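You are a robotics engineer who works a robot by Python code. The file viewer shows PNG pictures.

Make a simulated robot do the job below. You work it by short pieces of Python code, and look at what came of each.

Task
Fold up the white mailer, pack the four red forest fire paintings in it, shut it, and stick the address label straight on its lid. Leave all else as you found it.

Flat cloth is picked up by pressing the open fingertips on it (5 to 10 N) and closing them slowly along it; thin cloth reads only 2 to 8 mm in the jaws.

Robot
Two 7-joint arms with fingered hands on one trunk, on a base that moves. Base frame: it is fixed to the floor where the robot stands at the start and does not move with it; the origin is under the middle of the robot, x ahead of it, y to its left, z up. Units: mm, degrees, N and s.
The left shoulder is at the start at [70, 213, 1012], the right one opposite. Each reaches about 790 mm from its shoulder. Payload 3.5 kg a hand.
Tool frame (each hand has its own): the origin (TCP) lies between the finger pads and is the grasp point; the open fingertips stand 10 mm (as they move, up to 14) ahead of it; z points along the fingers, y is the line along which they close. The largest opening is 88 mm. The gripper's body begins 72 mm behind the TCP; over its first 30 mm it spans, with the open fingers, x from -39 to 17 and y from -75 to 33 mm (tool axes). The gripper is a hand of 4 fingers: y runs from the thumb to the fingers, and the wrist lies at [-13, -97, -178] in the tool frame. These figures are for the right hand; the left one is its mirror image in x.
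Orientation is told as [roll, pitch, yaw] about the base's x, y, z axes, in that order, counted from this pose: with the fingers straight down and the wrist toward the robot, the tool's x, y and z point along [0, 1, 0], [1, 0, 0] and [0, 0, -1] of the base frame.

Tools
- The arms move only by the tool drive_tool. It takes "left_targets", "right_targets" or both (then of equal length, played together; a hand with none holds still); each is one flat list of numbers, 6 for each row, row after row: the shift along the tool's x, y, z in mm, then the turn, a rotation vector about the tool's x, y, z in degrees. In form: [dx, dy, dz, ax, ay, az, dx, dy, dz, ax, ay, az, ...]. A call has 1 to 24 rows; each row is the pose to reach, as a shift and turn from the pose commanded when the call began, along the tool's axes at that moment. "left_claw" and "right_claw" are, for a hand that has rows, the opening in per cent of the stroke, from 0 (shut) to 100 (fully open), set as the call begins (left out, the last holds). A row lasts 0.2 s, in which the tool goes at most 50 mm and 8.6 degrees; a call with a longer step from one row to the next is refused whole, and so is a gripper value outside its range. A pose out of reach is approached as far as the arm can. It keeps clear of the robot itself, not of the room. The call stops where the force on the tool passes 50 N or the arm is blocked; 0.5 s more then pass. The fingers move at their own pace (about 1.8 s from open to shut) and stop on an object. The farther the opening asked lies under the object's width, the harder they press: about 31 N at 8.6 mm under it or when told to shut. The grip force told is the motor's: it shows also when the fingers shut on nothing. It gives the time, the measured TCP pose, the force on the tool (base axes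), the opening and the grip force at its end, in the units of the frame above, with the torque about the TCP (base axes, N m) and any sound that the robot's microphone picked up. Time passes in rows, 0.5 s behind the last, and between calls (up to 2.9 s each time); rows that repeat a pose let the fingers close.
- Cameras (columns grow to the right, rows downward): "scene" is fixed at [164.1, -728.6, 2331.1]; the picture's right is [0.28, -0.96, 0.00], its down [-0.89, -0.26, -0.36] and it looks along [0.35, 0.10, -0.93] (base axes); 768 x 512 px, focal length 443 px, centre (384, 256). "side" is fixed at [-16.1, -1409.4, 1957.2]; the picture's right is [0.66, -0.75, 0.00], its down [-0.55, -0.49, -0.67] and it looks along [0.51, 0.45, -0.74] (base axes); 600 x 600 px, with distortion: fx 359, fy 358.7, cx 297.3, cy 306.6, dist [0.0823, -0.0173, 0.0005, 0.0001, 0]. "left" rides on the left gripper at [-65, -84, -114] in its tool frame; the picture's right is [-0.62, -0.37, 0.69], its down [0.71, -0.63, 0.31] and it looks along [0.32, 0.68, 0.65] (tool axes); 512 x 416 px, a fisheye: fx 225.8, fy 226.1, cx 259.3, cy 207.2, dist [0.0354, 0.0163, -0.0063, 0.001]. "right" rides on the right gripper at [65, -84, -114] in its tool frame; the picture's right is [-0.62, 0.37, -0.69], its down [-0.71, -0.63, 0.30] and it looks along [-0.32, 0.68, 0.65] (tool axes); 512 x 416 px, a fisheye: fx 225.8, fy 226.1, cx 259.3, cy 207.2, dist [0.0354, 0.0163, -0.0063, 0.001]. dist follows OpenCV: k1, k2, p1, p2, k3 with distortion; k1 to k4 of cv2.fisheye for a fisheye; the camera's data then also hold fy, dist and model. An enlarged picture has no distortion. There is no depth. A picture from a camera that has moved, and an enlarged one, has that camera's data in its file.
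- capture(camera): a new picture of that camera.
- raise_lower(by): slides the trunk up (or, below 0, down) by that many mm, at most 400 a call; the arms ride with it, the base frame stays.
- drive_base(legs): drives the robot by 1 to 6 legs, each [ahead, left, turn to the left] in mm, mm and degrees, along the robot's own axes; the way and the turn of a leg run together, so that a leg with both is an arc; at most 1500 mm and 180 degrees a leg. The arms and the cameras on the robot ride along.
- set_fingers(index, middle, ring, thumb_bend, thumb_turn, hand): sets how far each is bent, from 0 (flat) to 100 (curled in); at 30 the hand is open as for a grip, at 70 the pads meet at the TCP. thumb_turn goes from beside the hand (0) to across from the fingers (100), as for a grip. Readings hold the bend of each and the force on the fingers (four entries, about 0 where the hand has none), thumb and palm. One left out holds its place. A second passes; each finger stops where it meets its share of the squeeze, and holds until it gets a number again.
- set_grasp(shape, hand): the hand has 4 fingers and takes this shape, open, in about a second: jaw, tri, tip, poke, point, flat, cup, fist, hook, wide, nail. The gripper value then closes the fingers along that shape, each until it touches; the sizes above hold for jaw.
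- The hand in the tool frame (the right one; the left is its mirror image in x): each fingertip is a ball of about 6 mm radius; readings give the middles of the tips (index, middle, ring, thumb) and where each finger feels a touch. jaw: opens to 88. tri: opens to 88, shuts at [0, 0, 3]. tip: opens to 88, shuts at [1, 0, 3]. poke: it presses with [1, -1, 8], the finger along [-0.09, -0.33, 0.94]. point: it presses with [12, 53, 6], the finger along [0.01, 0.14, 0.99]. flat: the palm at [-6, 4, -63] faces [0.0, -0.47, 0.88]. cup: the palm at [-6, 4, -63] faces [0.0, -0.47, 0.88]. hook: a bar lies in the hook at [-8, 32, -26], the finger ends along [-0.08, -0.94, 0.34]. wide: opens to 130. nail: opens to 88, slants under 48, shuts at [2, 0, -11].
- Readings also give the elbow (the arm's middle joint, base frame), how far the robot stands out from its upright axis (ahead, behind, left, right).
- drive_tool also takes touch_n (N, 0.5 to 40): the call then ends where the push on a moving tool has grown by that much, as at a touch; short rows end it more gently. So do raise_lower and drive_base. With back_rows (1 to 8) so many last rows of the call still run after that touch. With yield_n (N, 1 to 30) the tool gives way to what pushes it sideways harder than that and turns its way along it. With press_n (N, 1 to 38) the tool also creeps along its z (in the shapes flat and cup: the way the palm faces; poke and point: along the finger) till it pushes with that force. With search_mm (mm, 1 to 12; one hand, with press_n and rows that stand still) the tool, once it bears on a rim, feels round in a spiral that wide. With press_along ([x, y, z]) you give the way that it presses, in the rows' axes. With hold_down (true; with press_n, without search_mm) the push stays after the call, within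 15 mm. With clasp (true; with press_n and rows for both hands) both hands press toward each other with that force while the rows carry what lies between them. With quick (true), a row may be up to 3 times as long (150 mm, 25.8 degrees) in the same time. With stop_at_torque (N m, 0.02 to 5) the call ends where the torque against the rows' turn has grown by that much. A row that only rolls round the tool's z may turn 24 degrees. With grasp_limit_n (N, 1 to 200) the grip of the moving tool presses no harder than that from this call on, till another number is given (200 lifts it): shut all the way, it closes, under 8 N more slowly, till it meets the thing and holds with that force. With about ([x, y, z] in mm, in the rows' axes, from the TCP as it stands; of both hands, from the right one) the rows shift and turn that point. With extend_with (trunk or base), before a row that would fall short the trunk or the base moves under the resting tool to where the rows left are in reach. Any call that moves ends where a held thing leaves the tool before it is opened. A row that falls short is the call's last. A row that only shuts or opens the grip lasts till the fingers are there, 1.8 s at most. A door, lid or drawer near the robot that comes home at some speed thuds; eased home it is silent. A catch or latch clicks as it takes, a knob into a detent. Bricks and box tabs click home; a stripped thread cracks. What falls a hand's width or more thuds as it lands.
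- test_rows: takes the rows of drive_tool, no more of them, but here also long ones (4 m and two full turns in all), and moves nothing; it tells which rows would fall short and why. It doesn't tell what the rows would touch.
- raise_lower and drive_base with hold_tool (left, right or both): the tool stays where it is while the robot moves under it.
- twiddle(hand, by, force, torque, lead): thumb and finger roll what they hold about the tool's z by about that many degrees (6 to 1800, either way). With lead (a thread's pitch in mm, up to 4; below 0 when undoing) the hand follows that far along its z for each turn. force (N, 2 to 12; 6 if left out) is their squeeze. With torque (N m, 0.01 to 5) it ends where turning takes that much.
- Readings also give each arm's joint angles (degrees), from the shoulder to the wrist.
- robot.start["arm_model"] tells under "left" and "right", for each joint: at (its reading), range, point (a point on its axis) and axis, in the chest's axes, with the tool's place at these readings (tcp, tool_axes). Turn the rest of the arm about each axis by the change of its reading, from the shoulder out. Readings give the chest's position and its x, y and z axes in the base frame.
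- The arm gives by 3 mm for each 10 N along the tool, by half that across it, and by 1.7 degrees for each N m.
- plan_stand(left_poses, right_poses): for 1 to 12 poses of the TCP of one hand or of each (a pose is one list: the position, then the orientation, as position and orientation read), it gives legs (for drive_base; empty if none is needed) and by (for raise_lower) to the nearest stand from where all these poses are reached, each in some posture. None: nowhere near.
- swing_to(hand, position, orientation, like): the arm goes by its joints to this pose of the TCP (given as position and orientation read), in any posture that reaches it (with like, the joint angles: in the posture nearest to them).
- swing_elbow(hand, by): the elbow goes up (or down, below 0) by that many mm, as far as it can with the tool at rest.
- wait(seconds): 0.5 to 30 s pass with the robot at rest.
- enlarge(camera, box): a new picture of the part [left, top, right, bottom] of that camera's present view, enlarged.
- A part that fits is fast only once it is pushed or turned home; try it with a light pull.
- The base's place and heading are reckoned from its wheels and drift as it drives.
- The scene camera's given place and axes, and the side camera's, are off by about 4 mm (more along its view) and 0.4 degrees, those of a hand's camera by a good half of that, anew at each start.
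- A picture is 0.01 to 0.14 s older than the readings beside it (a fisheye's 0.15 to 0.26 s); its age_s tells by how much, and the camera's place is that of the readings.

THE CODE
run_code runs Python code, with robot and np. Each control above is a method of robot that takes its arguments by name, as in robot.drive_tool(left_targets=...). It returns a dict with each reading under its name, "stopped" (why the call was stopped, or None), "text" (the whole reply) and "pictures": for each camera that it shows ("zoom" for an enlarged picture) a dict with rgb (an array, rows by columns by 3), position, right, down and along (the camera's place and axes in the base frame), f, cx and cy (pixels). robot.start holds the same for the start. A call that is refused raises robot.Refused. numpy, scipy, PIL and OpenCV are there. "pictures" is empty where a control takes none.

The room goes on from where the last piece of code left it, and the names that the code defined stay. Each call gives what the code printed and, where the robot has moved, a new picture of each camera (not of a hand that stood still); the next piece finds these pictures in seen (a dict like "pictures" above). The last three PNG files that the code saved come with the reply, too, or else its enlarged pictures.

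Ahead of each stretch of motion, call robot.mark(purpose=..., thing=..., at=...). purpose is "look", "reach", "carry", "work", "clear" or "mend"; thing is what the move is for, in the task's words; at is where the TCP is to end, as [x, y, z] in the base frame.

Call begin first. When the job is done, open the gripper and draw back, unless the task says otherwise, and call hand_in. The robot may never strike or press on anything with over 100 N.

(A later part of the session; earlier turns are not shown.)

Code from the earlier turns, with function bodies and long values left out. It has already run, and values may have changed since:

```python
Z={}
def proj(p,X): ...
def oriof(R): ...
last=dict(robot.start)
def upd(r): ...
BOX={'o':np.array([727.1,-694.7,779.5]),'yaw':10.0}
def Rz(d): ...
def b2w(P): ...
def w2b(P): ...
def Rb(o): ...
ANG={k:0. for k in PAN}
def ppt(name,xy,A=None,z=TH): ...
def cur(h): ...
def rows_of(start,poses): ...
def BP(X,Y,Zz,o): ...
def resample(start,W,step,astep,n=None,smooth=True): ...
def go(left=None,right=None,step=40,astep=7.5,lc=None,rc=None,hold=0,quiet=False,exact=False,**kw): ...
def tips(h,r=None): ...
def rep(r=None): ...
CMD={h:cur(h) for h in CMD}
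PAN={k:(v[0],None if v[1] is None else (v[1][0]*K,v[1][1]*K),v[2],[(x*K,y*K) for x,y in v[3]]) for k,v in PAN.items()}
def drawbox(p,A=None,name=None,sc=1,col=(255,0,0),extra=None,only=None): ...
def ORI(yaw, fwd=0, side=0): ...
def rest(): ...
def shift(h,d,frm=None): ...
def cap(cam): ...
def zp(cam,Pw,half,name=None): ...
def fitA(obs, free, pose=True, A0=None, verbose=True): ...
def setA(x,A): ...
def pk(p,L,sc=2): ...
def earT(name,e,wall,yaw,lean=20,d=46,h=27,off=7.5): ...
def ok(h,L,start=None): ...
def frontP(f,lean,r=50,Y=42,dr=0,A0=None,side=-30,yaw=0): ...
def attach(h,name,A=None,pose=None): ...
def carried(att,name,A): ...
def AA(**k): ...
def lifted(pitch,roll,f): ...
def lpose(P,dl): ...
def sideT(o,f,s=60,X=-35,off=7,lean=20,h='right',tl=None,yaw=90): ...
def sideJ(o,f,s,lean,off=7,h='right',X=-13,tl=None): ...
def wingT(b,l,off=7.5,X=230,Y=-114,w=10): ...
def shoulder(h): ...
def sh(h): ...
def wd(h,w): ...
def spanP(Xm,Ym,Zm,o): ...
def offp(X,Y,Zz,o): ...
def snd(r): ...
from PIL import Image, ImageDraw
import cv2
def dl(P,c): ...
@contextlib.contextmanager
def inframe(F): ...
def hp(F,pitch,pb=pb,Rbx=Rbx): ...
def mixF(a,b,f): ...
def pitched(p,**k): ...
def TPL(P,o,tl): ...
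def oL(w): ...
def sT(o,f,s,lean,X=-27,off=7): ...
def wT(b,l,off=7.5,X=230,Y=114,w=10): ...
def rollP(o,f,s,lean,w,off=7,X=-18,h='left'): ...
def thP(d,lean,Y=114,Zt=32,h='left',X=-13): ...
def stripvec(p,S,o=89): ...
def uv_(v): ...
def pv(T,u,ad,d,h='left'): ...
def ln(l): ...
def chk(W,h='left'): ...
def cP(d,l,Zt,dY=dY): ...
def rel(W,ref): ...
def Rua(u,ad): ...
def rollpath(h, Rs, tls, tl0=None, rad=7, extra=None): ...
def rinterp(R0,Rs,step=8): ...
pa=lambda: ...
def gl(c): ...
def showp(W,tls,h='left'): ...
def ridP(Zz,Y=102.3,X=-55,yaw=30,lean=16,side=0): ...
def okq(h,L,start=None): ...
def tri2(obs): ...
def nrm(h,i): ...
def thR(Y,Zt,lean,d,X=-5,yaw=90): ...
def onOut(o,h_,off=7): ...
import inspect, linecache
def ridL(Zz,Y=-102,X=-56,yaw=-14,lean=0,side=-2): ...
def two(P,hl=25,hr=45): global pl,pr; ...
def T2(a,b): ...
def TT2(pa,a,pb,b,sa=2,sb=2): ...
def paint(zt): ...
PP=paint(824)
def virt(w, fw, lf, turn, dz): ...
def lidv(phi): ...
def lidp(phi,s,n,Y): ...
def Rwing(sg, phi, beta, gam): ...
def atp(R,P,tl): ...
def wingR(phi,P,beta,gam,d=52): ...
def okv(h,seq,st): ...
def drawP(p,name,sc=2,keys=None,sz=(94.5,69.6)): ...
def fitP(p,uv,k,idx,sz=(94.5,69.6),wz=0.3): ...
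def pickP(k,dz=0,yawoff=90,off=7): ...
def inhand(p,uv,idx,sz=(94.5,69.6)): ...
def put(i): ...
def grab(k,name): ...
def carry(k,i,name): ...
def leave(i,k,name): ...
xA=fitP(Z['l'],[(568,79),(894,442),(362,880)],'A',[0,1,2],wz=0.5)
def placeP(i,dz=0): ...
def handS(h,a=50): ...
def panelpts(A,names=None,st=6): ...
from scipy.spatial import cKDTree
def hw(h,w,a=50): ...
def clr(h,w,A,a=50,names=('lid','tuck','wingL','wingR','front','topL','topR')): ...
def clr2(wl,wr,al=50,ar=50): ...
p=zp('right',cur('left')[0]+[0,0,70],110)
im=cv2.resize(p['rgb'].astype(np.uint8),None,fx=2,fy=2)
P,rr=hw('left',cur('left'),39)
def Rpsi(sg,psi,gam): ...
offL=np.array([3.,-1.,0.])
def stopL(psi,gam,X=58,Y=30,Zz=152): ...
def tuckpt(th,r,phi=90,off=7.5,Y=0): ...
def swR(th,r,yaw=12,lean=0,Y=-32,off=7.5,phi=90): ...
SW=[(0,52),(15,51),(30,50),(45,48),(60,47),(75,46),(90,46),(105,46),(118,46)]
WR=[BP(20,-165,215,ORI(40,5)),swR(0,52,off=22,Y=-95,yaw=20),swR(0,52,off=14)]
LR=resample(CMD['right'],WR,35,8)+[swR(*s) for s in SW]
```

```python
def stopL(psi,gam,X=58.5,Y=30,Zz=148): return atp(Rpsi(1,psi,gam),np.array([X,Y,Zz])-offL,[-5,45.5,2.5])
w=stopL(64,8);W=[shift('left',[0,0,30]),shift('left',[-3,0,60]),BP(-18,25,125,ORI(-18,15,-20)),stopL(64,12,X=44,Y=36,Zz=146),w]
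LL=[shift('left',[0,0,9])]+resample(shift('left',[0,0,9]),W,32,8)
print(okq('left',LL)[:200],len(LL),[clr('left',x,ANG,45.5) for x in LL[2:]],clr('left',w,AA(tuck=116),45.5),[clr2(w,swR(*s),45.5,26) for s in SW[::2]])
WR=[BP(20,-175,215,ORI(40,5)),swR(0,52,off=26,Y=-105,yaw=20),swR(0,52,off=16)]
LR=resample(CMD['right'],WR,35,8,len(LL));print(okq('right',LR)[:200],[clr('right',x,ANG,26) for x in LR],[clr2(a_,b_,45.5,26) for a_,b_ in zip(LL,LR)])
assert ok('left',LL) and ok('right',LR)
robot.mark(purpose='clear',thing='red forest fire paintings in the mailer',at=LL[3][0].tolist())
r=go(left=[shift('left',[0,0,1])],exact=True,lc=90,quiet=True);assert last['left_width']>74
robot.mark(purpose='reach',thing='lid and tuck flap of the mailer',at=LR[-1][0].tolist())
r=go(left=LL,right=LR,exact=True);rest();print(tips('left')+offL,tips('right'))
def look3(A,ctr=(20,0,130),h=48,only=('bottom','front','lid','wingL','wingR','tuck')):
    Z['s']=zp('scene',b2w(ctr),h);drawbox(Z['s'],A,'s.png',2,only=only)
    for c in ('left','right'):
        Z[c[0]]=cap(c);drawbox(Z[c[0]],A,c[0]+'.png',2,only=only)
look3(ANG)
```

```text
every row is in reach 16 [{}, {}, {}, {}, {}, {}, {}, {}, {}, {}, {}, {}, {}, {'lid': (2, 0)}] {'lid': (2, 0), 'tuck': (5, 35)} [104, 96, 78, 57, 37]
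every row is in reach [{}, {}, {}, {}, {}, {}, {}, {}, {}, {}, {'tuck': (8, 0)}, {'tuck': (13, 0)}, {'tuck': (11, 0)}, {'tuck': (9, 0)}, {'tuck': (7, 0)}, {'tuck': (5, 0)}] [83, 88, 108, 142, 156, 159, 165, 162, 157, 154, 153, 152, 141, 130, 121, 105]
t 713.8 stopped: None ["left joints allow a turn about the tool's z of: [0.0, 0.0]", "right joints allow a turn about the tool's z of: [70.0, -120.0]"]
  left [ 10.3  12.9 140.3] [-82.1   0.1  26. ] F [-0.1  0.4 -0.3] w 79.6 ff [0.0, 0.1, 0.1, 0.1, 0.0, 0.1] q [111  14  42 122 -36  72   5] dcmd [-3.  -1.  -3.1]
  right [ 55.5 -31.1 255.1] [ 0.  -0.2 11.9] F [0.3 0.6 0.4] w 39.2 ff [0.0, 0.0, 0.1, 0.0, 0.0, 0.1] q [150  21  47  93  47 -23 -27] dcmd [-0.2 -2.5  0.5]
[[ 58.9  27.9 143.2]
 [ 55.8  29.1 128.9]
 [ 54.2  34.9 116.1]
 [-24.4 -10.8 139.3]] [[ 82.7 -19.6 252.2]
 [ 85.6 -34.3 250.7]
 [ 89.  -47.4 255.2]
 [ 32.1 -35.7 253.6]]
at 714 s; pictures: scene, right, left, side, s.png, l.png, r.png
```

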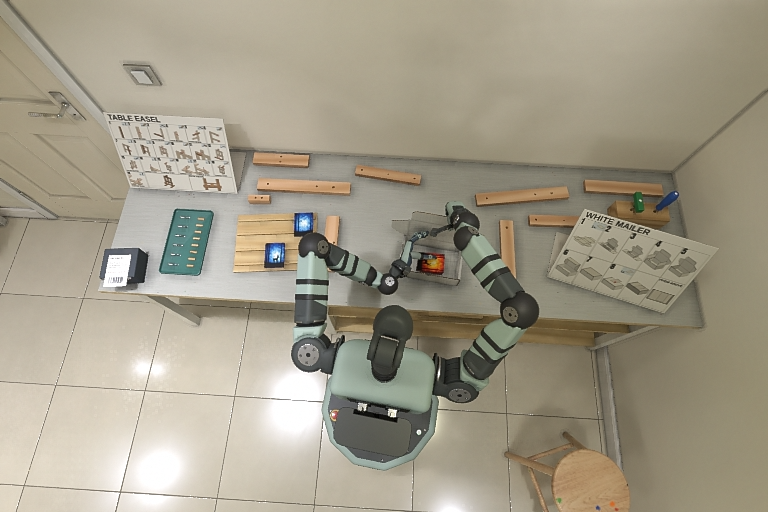

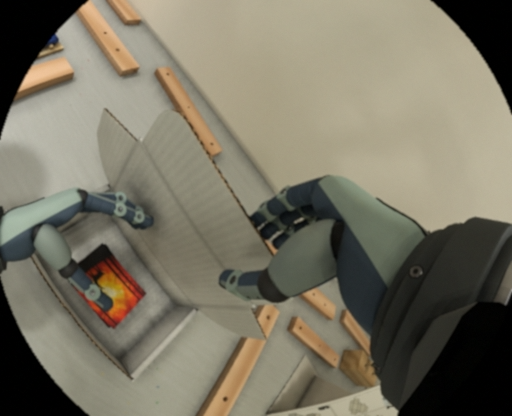

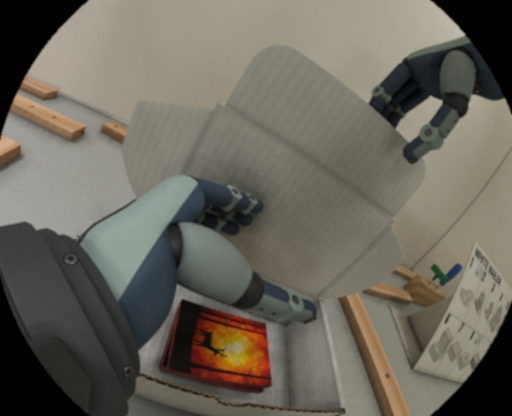

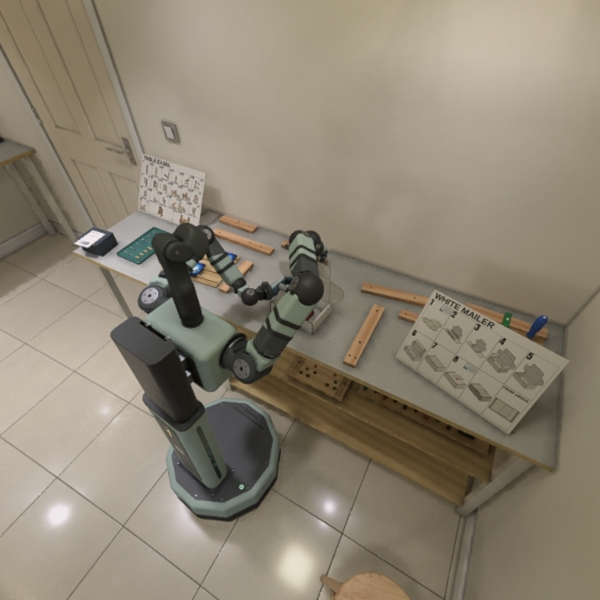

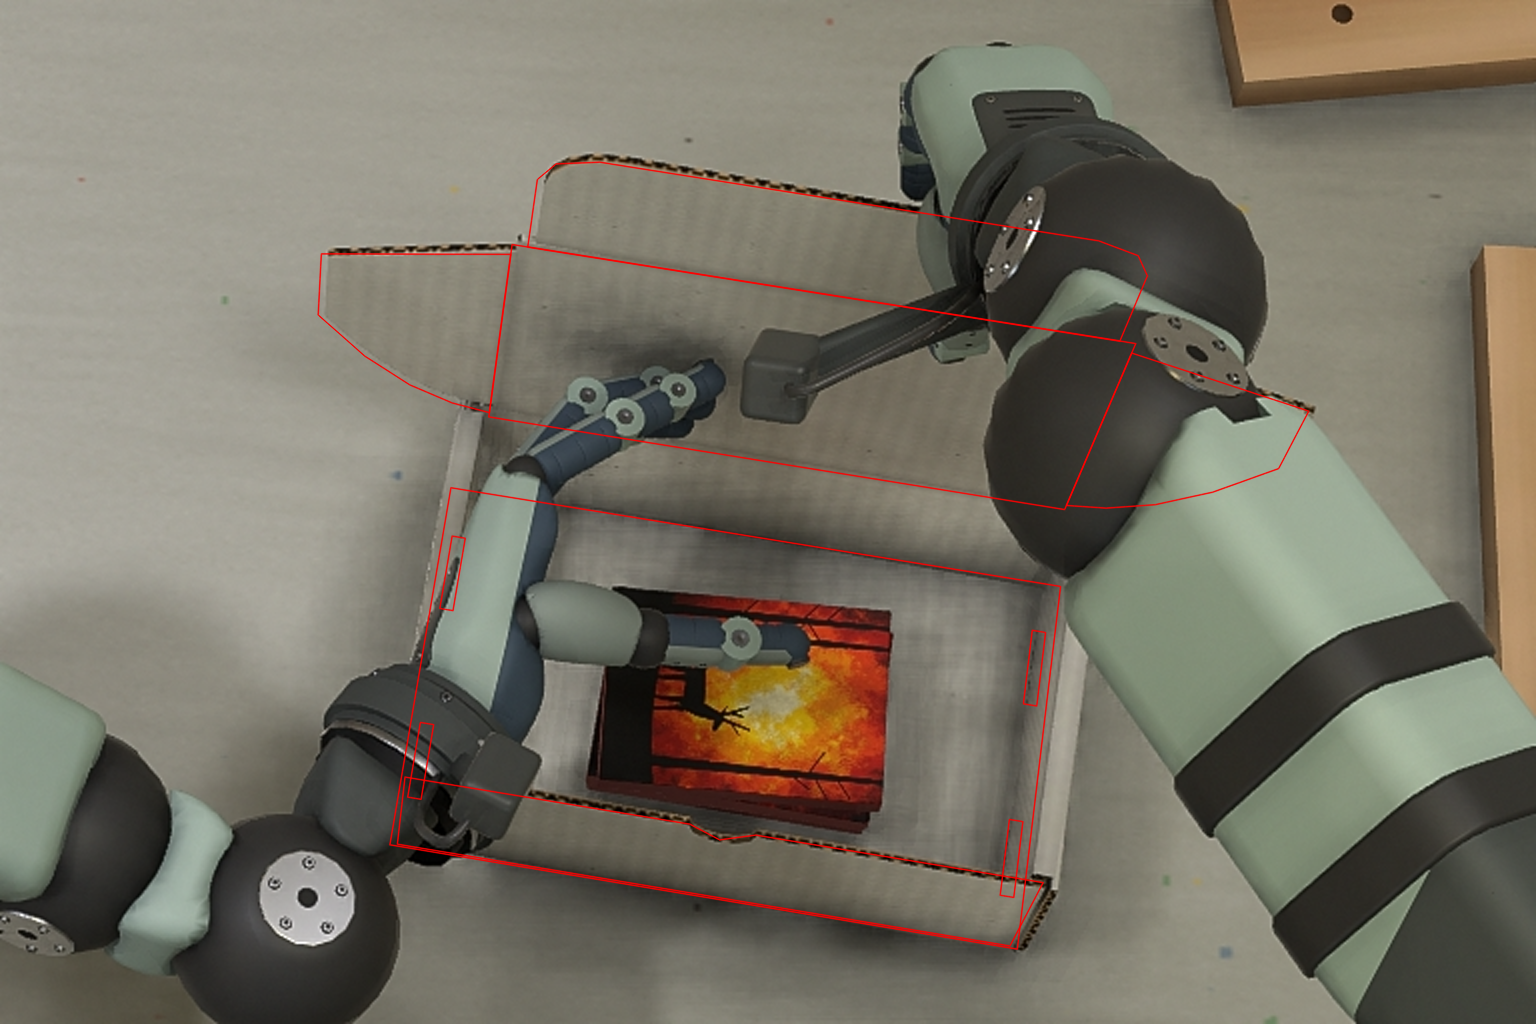

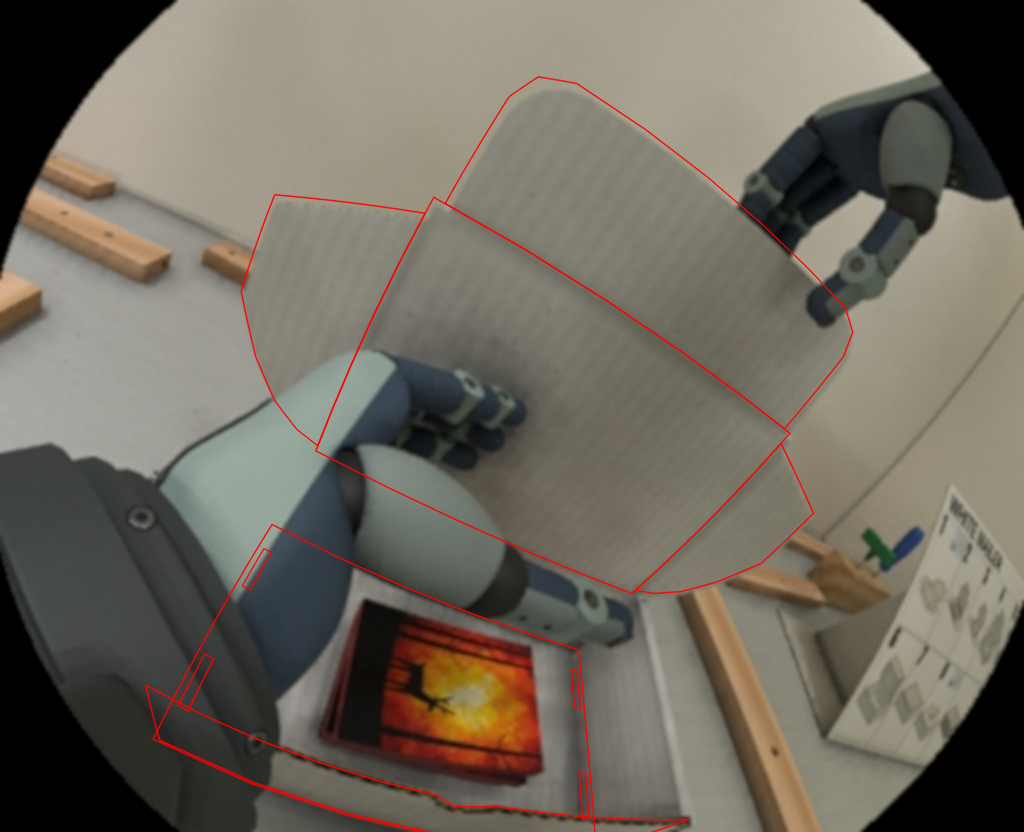

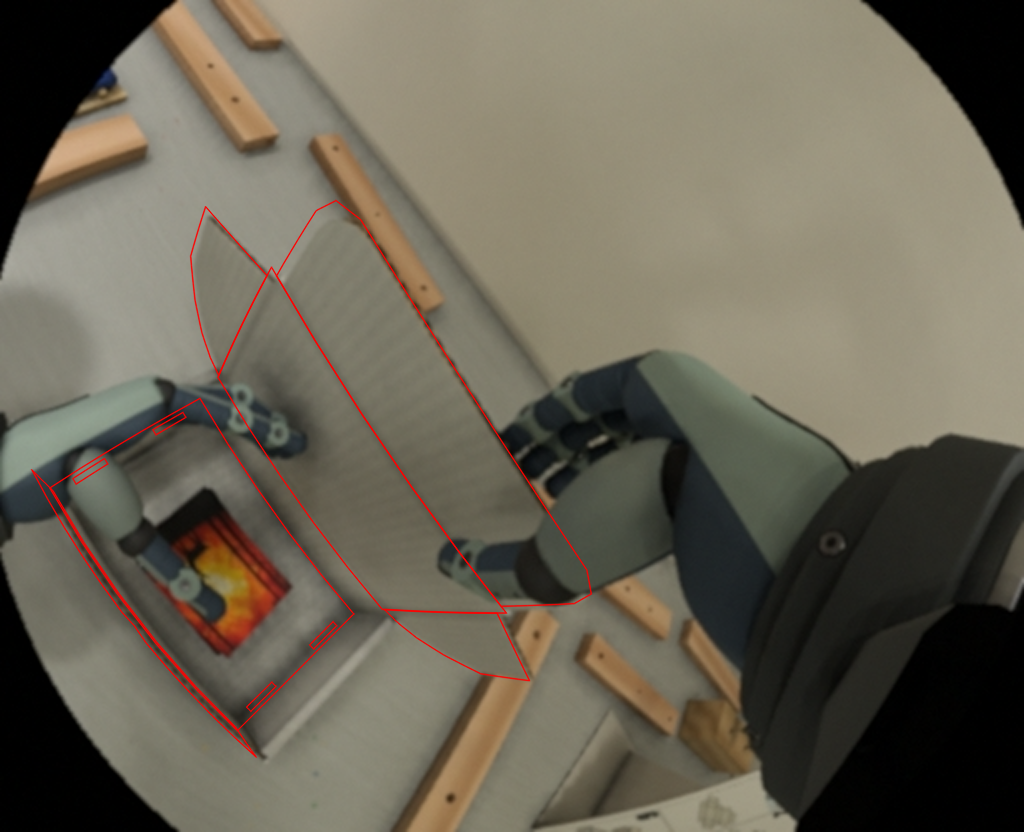

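```python
SW=[(0,52),(14,51),(28,49.5),(43,48),(58,46.5),(73,45.5),(88,45),(102,45),(115,45)]
LR=[swR(*s,Y=-24,yaw=8) for s in SW];wl=stopL(64,8,X=59.5,Zz=149)
print(okq('right',LR),[clr2(wl,x,45.5,26) for x in LR])
assert ok('right',LR)
robot.mark(purpose='work',thing='tuck flap of the mailer (crease it)',at=LR[-1][0].tolist())
r=go(right=LR[:5],left=[wl]*5,exact=True);print(tips('left')+offL,tips('right'))
look3(AA(tuck=58,lid=1))
```

```text
every row is in reach [99, 98, 94, 85, 76, 65, 54, 44, 34]
t 715.3 stopped: None ["left joints allow a turn about the tool's z of: [0.0, 0.0]", "right joints allow a turn about the tool's z of: [70.0, -160.0]"]
  left [ 11.9  13.2 144.2] [-82.    0.2  26. ] F [-2.7 -0.1 -1.2] w 77.5 ff [3.2, 0.0, 0.0, 0.0, 0.0, 0.1] q [110  16  44 122 -33  71   5] dcmd [-2.3 -0.7 -0.2]
  right [  3.1 -20.4 233.3] [-0.3 -0.6  7.7] F [ 3.2 -0.3  2.1] w 40.2 ff [2.8, 0.0, 0.0, 0.0, 0.0, 0.0] q [155  23  50 109  51 -16 -14] dcmd [-1.5 -1.7 -0.3]
[[ 55.1  28.  147.3]
 [ 56.   29.5 133.3]
 [ 54.5  35.3 120.5]
 [-24.2 -10.3 143.8]] [[ 29.4 -12.2 230.3]
 [ 30.3 -26.7 229.3]
 [ 32.6 -40.  233.9]
 [-23.2 -24.  231.5]]
at 715 s; pictures: scene, right, left, side, s.png, l.png, r.png
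```

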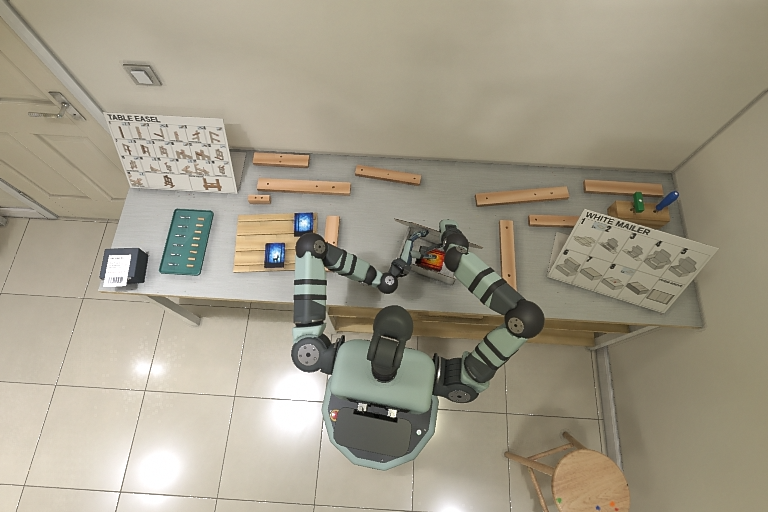

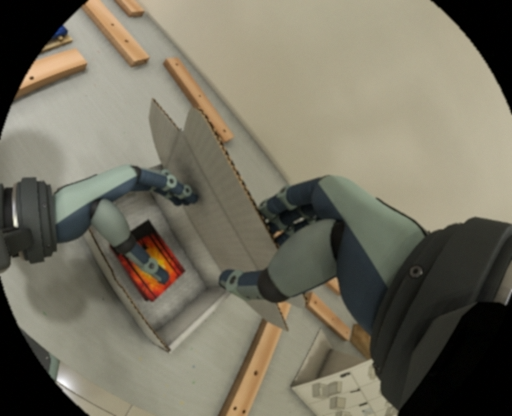

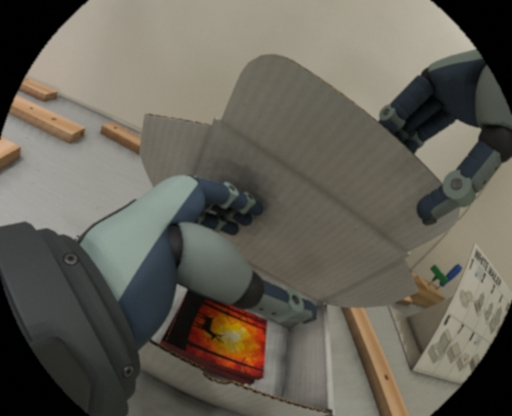

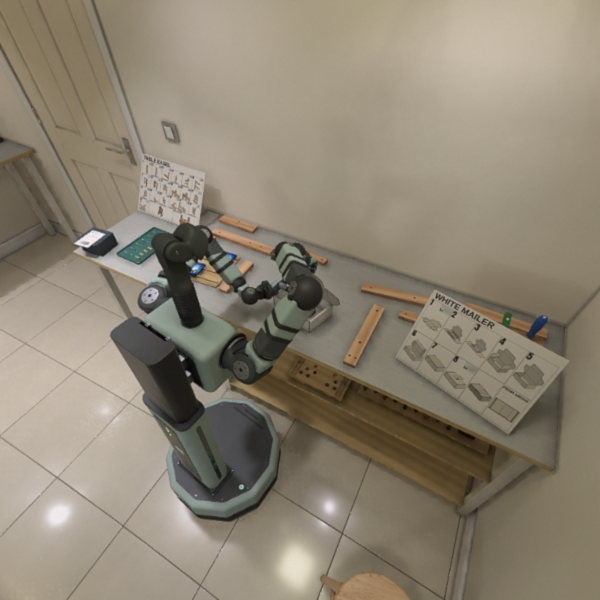

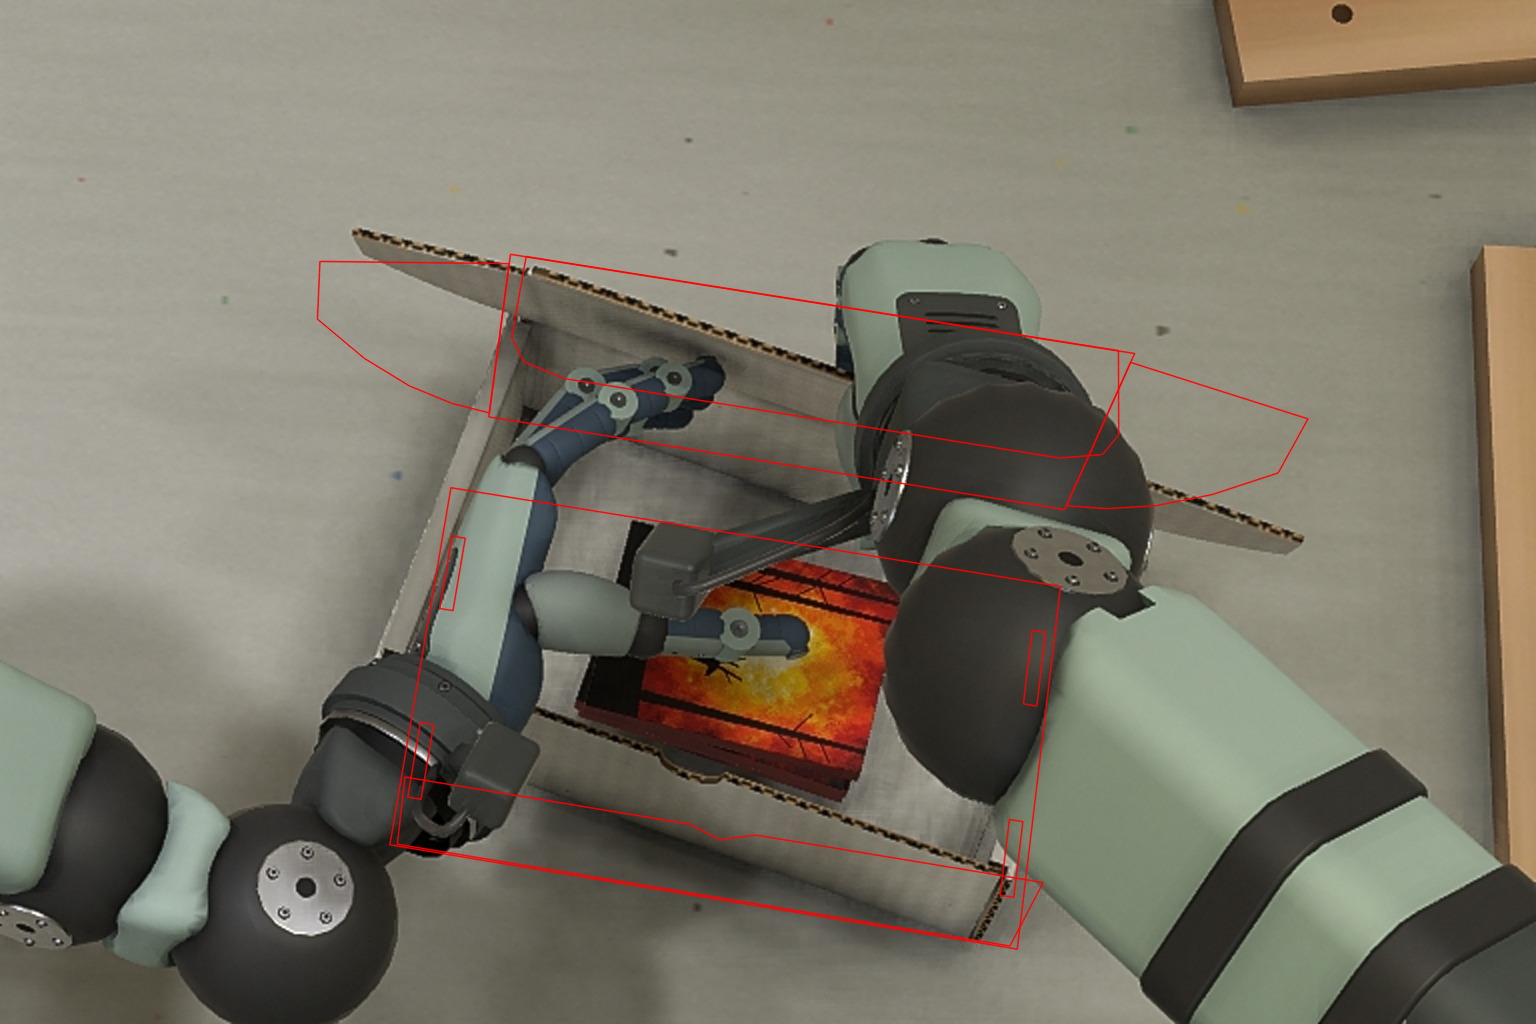

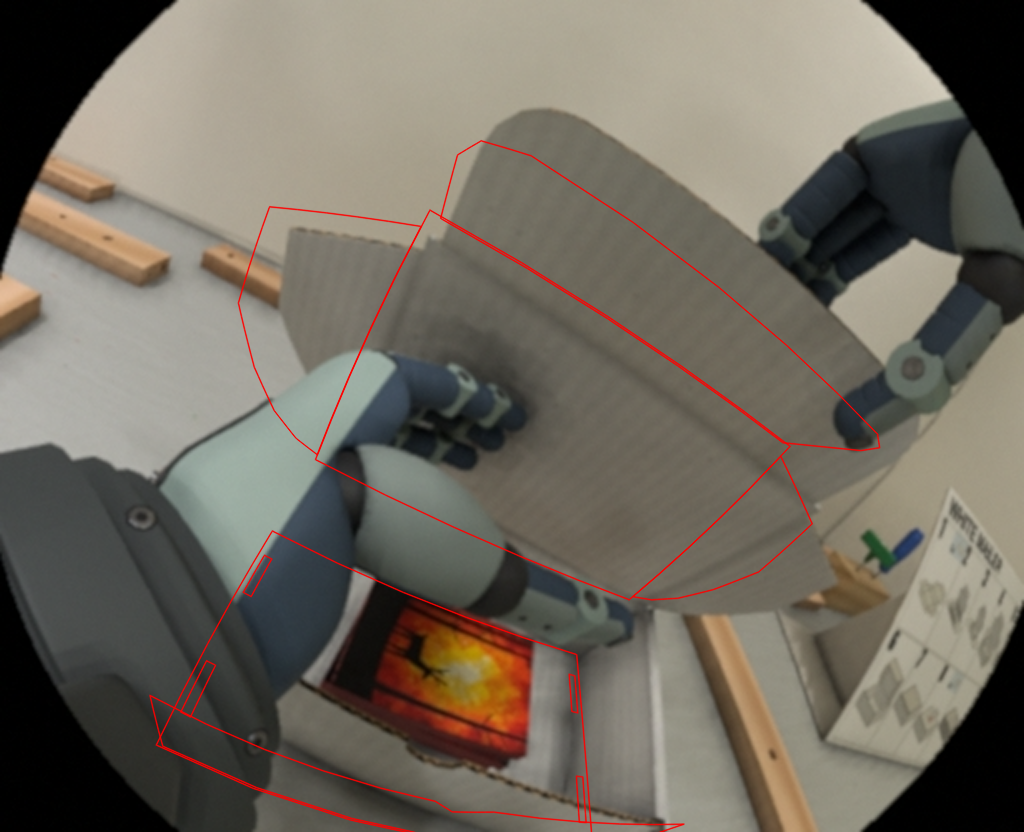

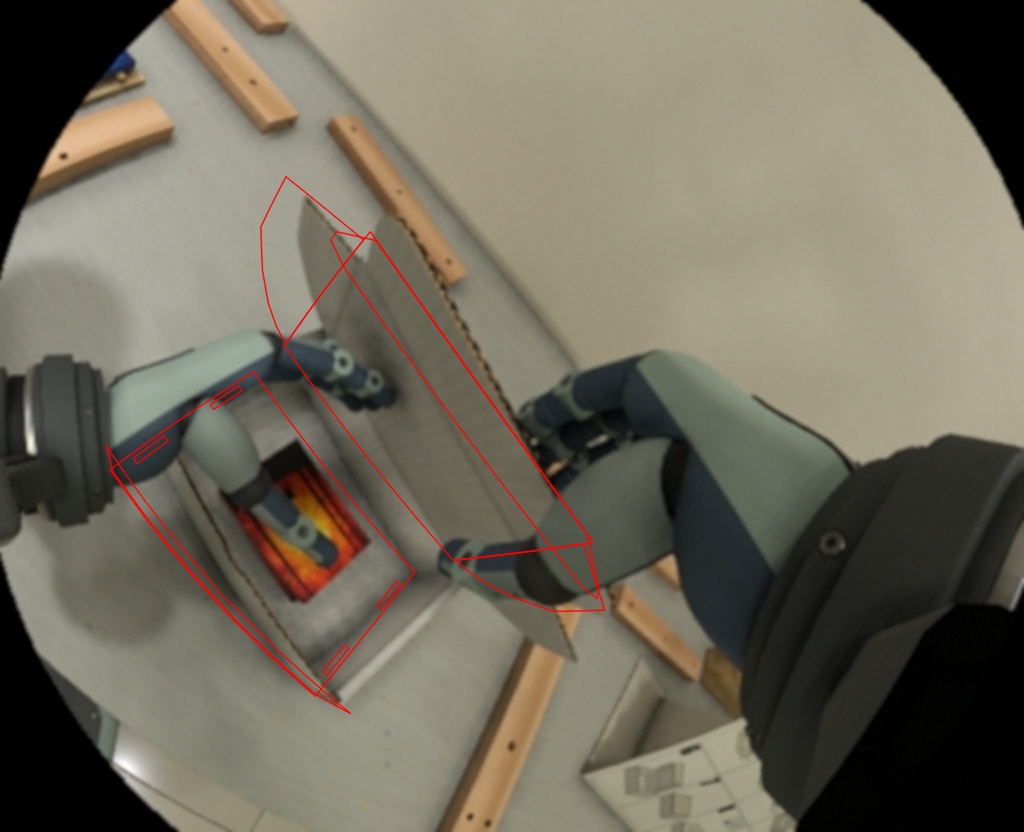

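```python
obs=pk(Z['s'],[(1008,872,'front',(-135.5,-105)),(976,936,'outR',(-67.5,-107.5)),(663,752,'front',(-135.5,11.5)),(724,776,'front',(-135.5,-11.5)),(354,232,'wingL',(238,157.2)),(1304,539,'wingR',(238,-157.2)),(1290,553,'wingR',(193.2,-157.2)),(378,657,'front',(-135.5,105))])
obs+=pk(Z['r'],[(305,198,'wingL',(238,157.2)),(362,260,'lid',(265.7,97.6)),(577,661,'wingR',(238,-157.2)),(337,697,'front',(-135.5,-105)),(395,216,'tuck',(326,82))])
obs+=pk(Z['l'],[(289,229,'wingL',(238,157.2)),(423,245,'lid',(265.7,97.6)),(662,822,'front',(-135.5,-105)),(545,108,'tuck',(327,80))])
x,A=fitA(obs,['lid','tuck','wingL','wingR'],A0=AA(lid=15))
x2,A2=fitA(obs,['lid','tuck','wingL','wingR','roll','pitch','dz'],A0=AA(lid=15))
setA(x,A);look3(ANG,h=42);rep();print(tips('left')+offL,tips('right'),nrm('left',0),nrm('right',0),last['left_fingertips'],last['right_fingertips'])
```

```text
pose [ 781.6 -757.4   -4.9] angles {'lid': 21.0, 'tuck': 3.1, 'wingL': 1.6, 'wingR': -4.8} 
res [-1.9 -0.7 -0.8  1.  -0.1 -0.3  1.8 -0.5 -0.8  3.1  0.3  0.9  0.2 -1.6  5.5  0.2  0.2 -3.3 -1.9 -2.4  0.7  2.2 -0.3  0.7 -0.2 -0.4  1.9  0.   1.9 -1.8 -0.3 -1.1  0.2 -0.2]
pose [ 780.9 -757.5   -4.7] angles {'lid': 20.6, 'tuck': 3.7, 'wingL': 1.3, 'wingR': -4.0, 'roll': -0.1, 'pitch': 0.5, 'dz': -1.3} 
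res [-1.8 -0.7 -0.7  1.6 -0.1  0.1  1.8 -0.2 -0.8  2.5  0.   0.3 -0.3 -1.5  5.5  0.8  0.6 -2.6 -1.5 -2.2 -0.   1.1 -0.2  0.6  0.3 -0.1  1.9  1.4  1.5 -0.7 -0.5 -1.2 -0.7  1.2]
t 715.3 stopped: None ["left joints allow a turn about the tool's z of: [0.0, 0.0]", "right joints allow a turn about the tool's z of: [70.0, -160.0]"]
  left [-10.7  12.  144.2] [-82.    0.2  36.7] F [-2.7 -0.6 -1.2] w 77.5 ff [3.2, 0.0, 0.0, 0.0, 0.0, 0.1] q [110  16  44 122 -33  71   5] dcmd [-2.2 -1.2 -0.2]
  right [-13.2 -22.7 233.3] [-0.3 -0.6 18.4] F [3.2 0.3 2.1] w 40.2 ff [2.8, 0.0, 0.0, 0.0, 0.0, 0.0] q [155  23  50 109  51 -16 -14] dcmd [-1.1 -2.  -0.3]
[[ 28.9  34.  147.3]
 [ 29.6  35.5 133.3]
 [ 27.   41.  120.5]
 [-42.  -18.3 143.8]] [[ 11.2  -9.7 230.3]
 [ 14.8 -23.8 229.3]
 [ 19.4 -36.5 233.9]
 [-38.3 -31.  231.5]] [ 7.1 -1.1  3.2] [-3.6 -0.6 -1.4] [[-3.7, 43.1, 2.9], [10.3, 44.6, 4.0], [23.8, 45.8, -0.1], [0.1, -45.0, 3.1]] [[4.6, 27.2, 3.3], [-9.9, 26.1, 4.3], [-23.4, 26.6, -0.2], [0.0, -26.5, 1.5]]
at 715 s; pictures: s.png, l.png, r.png
```

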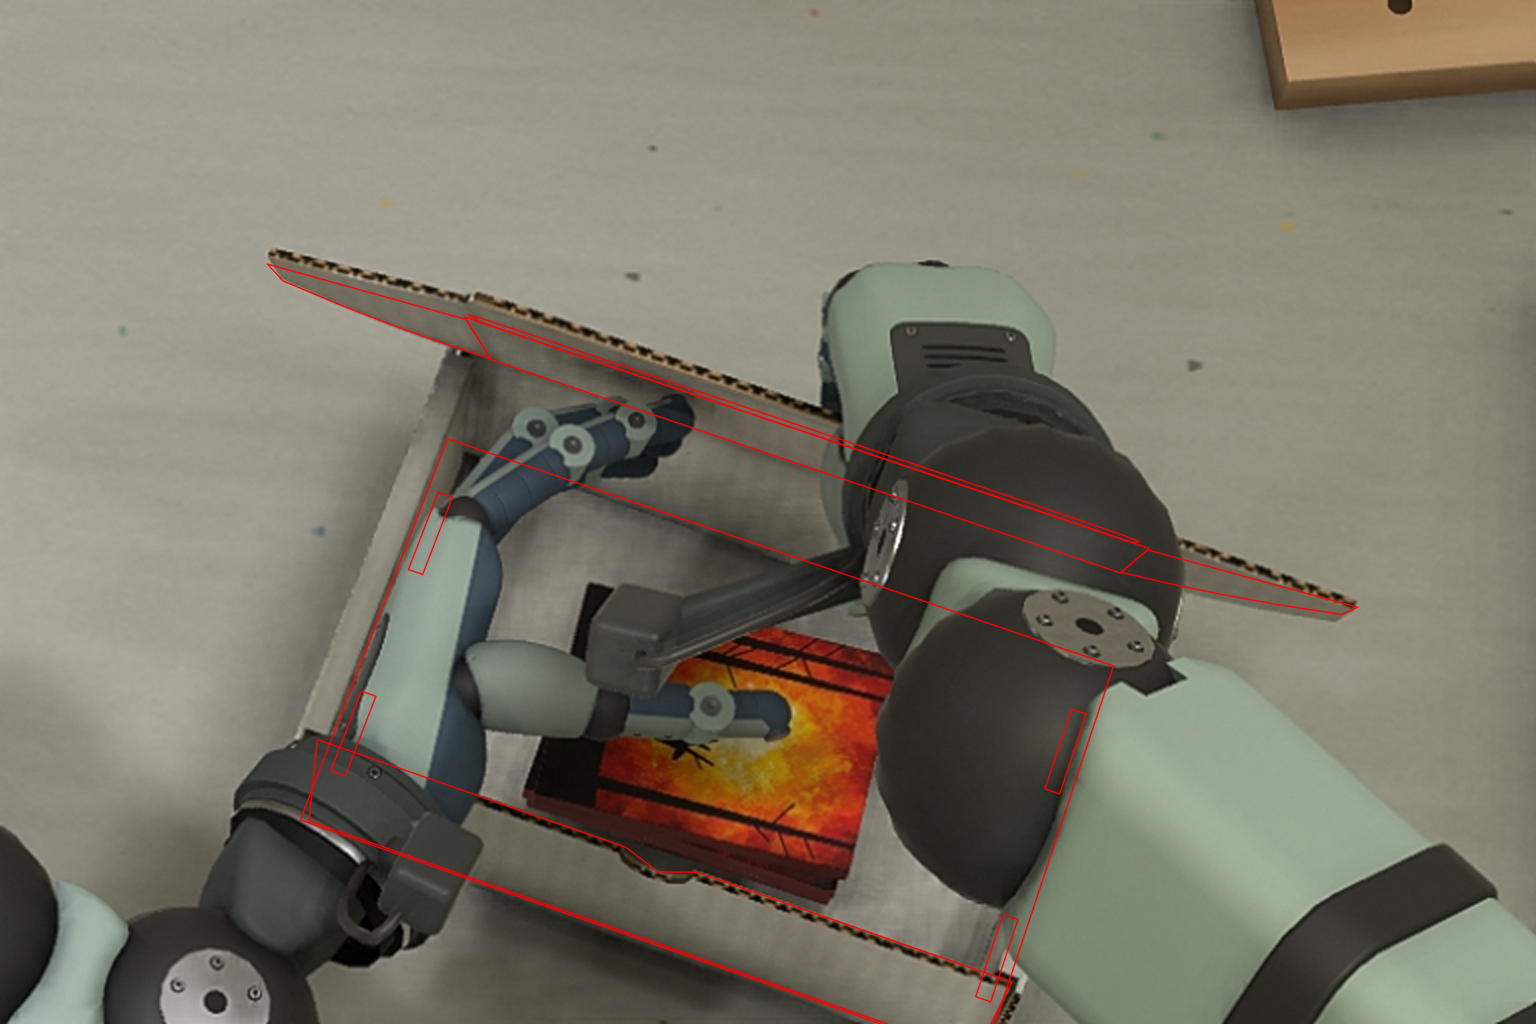

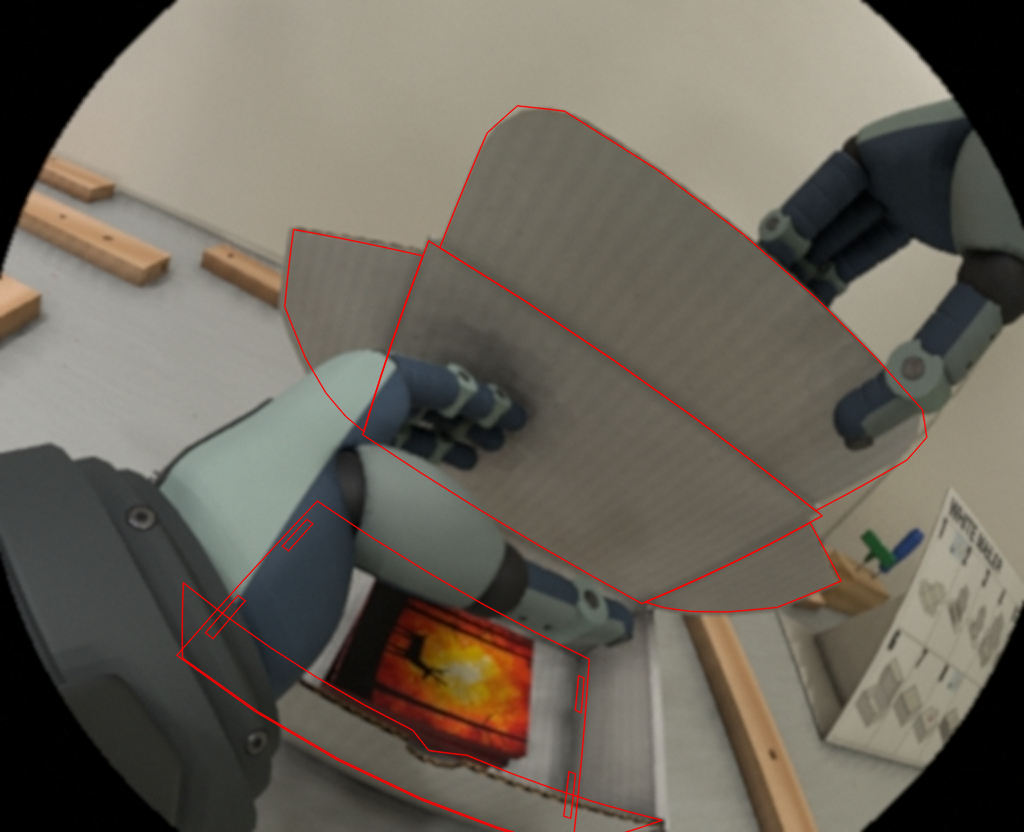

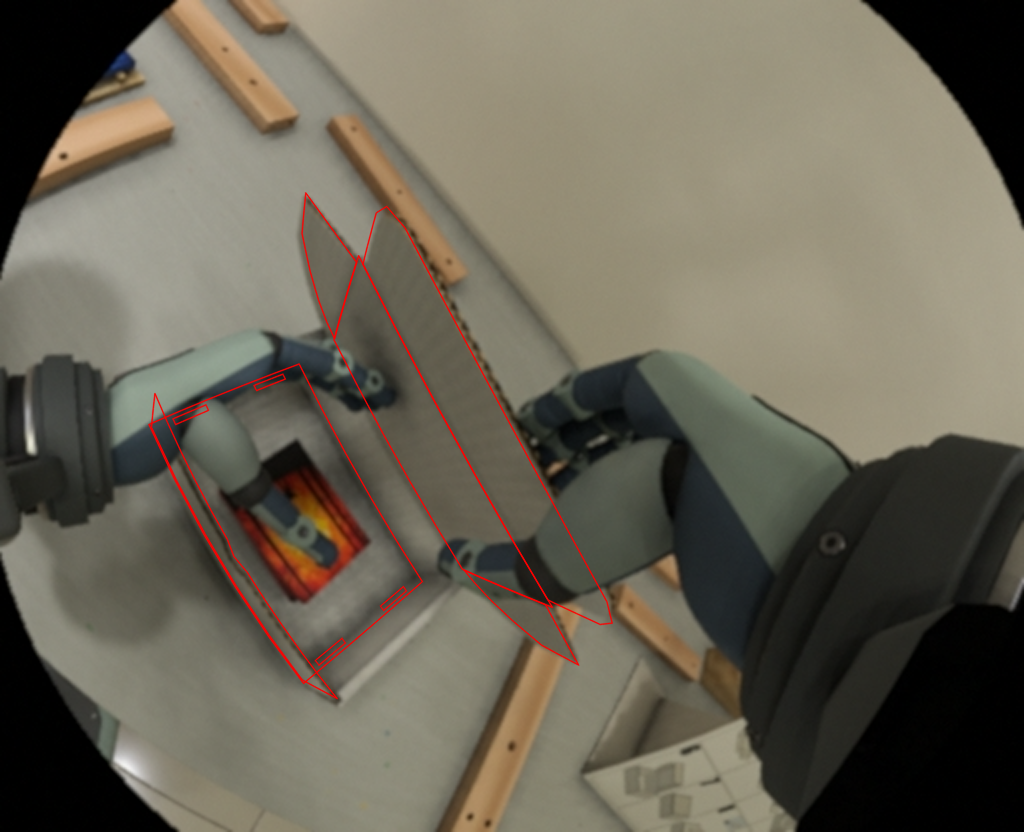

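```python
r=upd(robot.wait(seconds=1.5))
for h in ('left','right'): print(h,np.array(last[h+'_contact_force'])@Rz(BOX['yaw']),np.array(last[h+'_mean force'])@Rz(BOX['yaw']),np.array(last[h+'_torque'])@Rz(BOX['yaw']),last[h+'_finger forces'])
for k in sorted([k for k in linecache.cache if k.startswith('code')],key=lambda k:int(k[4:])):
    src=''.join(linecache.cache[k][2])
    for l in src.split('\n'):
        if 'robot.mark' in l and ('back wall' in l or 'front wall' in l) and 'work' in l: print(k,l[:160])
```

```text
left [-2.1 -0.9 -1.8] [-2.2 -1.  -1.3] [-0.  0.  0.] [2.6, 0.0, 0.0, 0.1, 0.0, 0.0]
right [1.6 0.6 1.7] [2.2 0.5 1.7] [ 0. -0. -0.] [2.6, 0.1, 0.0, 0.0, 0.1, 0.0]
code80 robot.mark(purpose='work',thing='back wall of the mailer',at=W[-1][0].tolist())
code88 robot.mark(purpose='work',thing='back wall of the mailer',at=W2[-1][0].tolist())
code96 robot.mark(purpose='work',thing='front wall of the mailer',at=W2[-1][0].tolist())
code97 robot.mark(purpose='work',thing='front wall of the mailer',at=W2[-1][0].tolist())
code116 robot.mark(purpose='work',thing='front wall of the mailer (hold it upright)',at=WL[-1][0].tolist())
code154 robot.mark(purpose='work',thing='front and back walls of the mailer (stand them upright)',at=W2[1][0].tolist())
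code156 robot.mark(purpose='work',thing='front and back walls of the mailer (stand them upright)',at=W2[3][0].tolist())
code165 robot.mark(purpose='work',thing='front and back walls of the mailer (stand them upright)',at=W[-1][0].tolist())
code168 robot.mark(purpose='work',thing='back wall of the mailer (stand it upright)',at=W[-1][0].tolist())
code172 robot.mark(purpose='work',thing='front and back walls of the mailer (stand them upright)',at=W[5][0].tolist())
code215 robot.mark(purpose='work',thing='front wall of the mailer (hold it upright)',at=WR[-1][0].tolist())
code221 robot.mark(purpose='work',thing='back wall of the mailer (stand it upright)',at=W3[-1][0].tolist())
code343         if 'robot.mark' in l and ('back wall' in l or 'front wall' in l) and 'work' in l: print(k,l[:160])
at 717 s; pictures: scene, left, side
```

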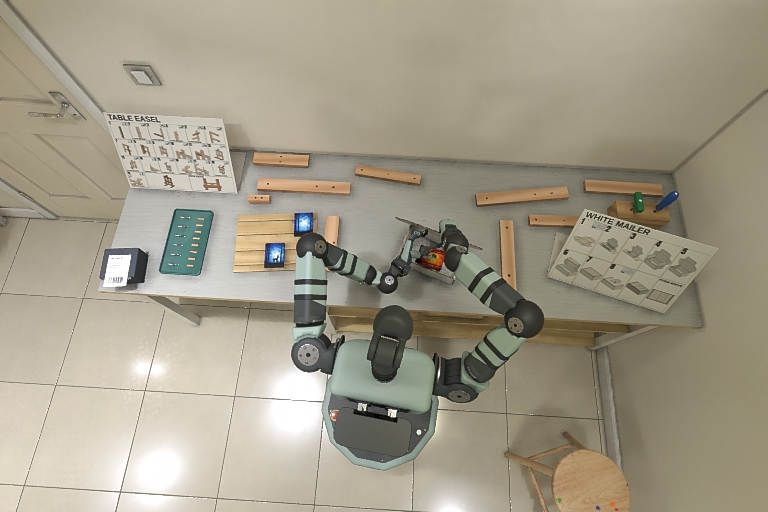

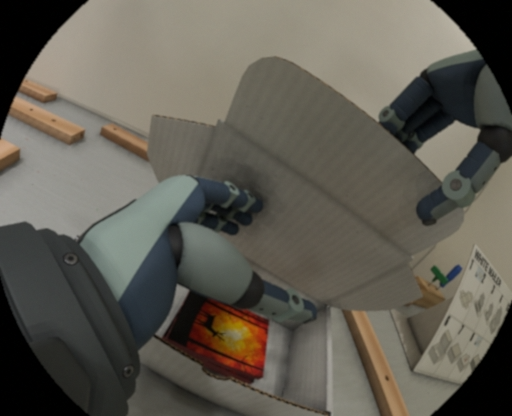

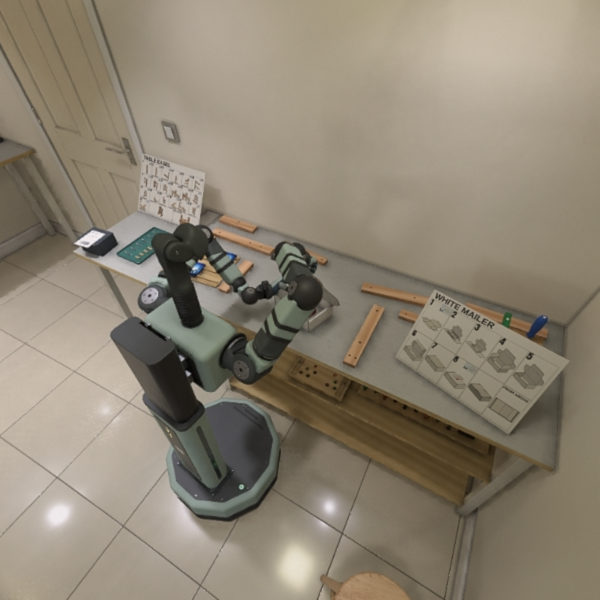

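```python
def okb(LL,LR):
    n=len(LL);idx=list(range(n)) if n<=24 else list(np.round(np.linspace(0,n-1,24)).astype(int))
    t=robot.test_rows(left_targets=rows_of(CMD['left'],[LL[i] for i in idx]),right_targets=rows_of(CMD['right'],[LR[i] for i in idx]))['text']
    return [l[:260] for l in t.split('\n') if 'reach' in l or 'short' in l]
def stop2(phi,s,n=7.5,Y=16,psi=56,gam=6): return atp(Rpsi(1,psi,gam),lidp(phi,s,n,Y)-offL,[-4,44,2.8])
S0=[(0,45,74,-18,14),(0,51,79,-2,8),(0,54,79,13,3),(0,54,73,14,2)]
R0_=[swR(th,r_,yaw=yw,Y=Y_,phi=ph) for th,r_,ph,Y_,yw in S0]
L0_=[stop2(69,90,9,32,54,8),stop2(69,104,9,22,55,7),stop2(70,116,8,15),stop2(70,117,7.5,15)]
S1=[(3,54,69),(14,53,69),(27,51.5,69),(40,50,69),(53,48.5,69)]
R1_=[swR(th,r_,yaw=2,Y=14,phi=ph) for th,r_,ph in S1];L1_=[stop2(70,117,7.5,15)]*4+[stop2(70,113,7.5,15)]
S2=[(66,47,70),(79,45.5,72),(91,44,75),(102,43,78),(112,43,80)]
R2_=[swR(th,r_,yaw=2,Y=10,phi=ph) for th,r_,ph in S2];L2_=[stop2(71,100,7.5,17),stop2(72,86,8,22),stop2(73,74,9,32),stop2(73,66,10,48),stop2(73,62,12,66)]
print(okb(L0_+L1_+L2_,R0_+R1_+R2_))
for (th,r_,ph),a_,b_ in zip(S1+S2,L1_+L2_,R1_+R2_):
    A_=AA(lid=90-ph,tuck=th,wingL=0,wingR=0);print(th,clr('left',a_,A_,44),clr('right',b_,A_,26),clr2(a_,b_,44,26))
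```

```text
['every row is in reach']
3 {'lid': (-1, 0), 'tuck': (5, 1)} {'tuck': (0, 0)} 48
14 {'lid': (-1, 0), 'tuck': (5, 1)} {'tuck': (0, 0)} 41
27 {'lid': (-1, 0), 'tuck': (5, 1)} {'tuck': (1, 0)} 31
40 {'lid': (-1, 0), 'tuck': (5, 1)} {'tuck': (1, 9)} 22
53 {'lid': (-2, 0), 'tuck': (8, 4)} {'tuck': (1, 9)} 16
66 {'lid': (-1, 0), 'tuck': (12, 35)} {'tuck': (1, 9)} 21
79 {'lid': (1, 0), 'tuck': (15, 35)} {'tuck': (1, 9)} 27
91 {'lid': (5, 0)} {'tuck': (1, 9)} 35
102 {'lid': (9, 0)} {'tuck': (1, 9)} 43
112 {'lid': (13, 0)} {'tuck': (1, 9)} 48
at 717 s; pictures: scene, side
```

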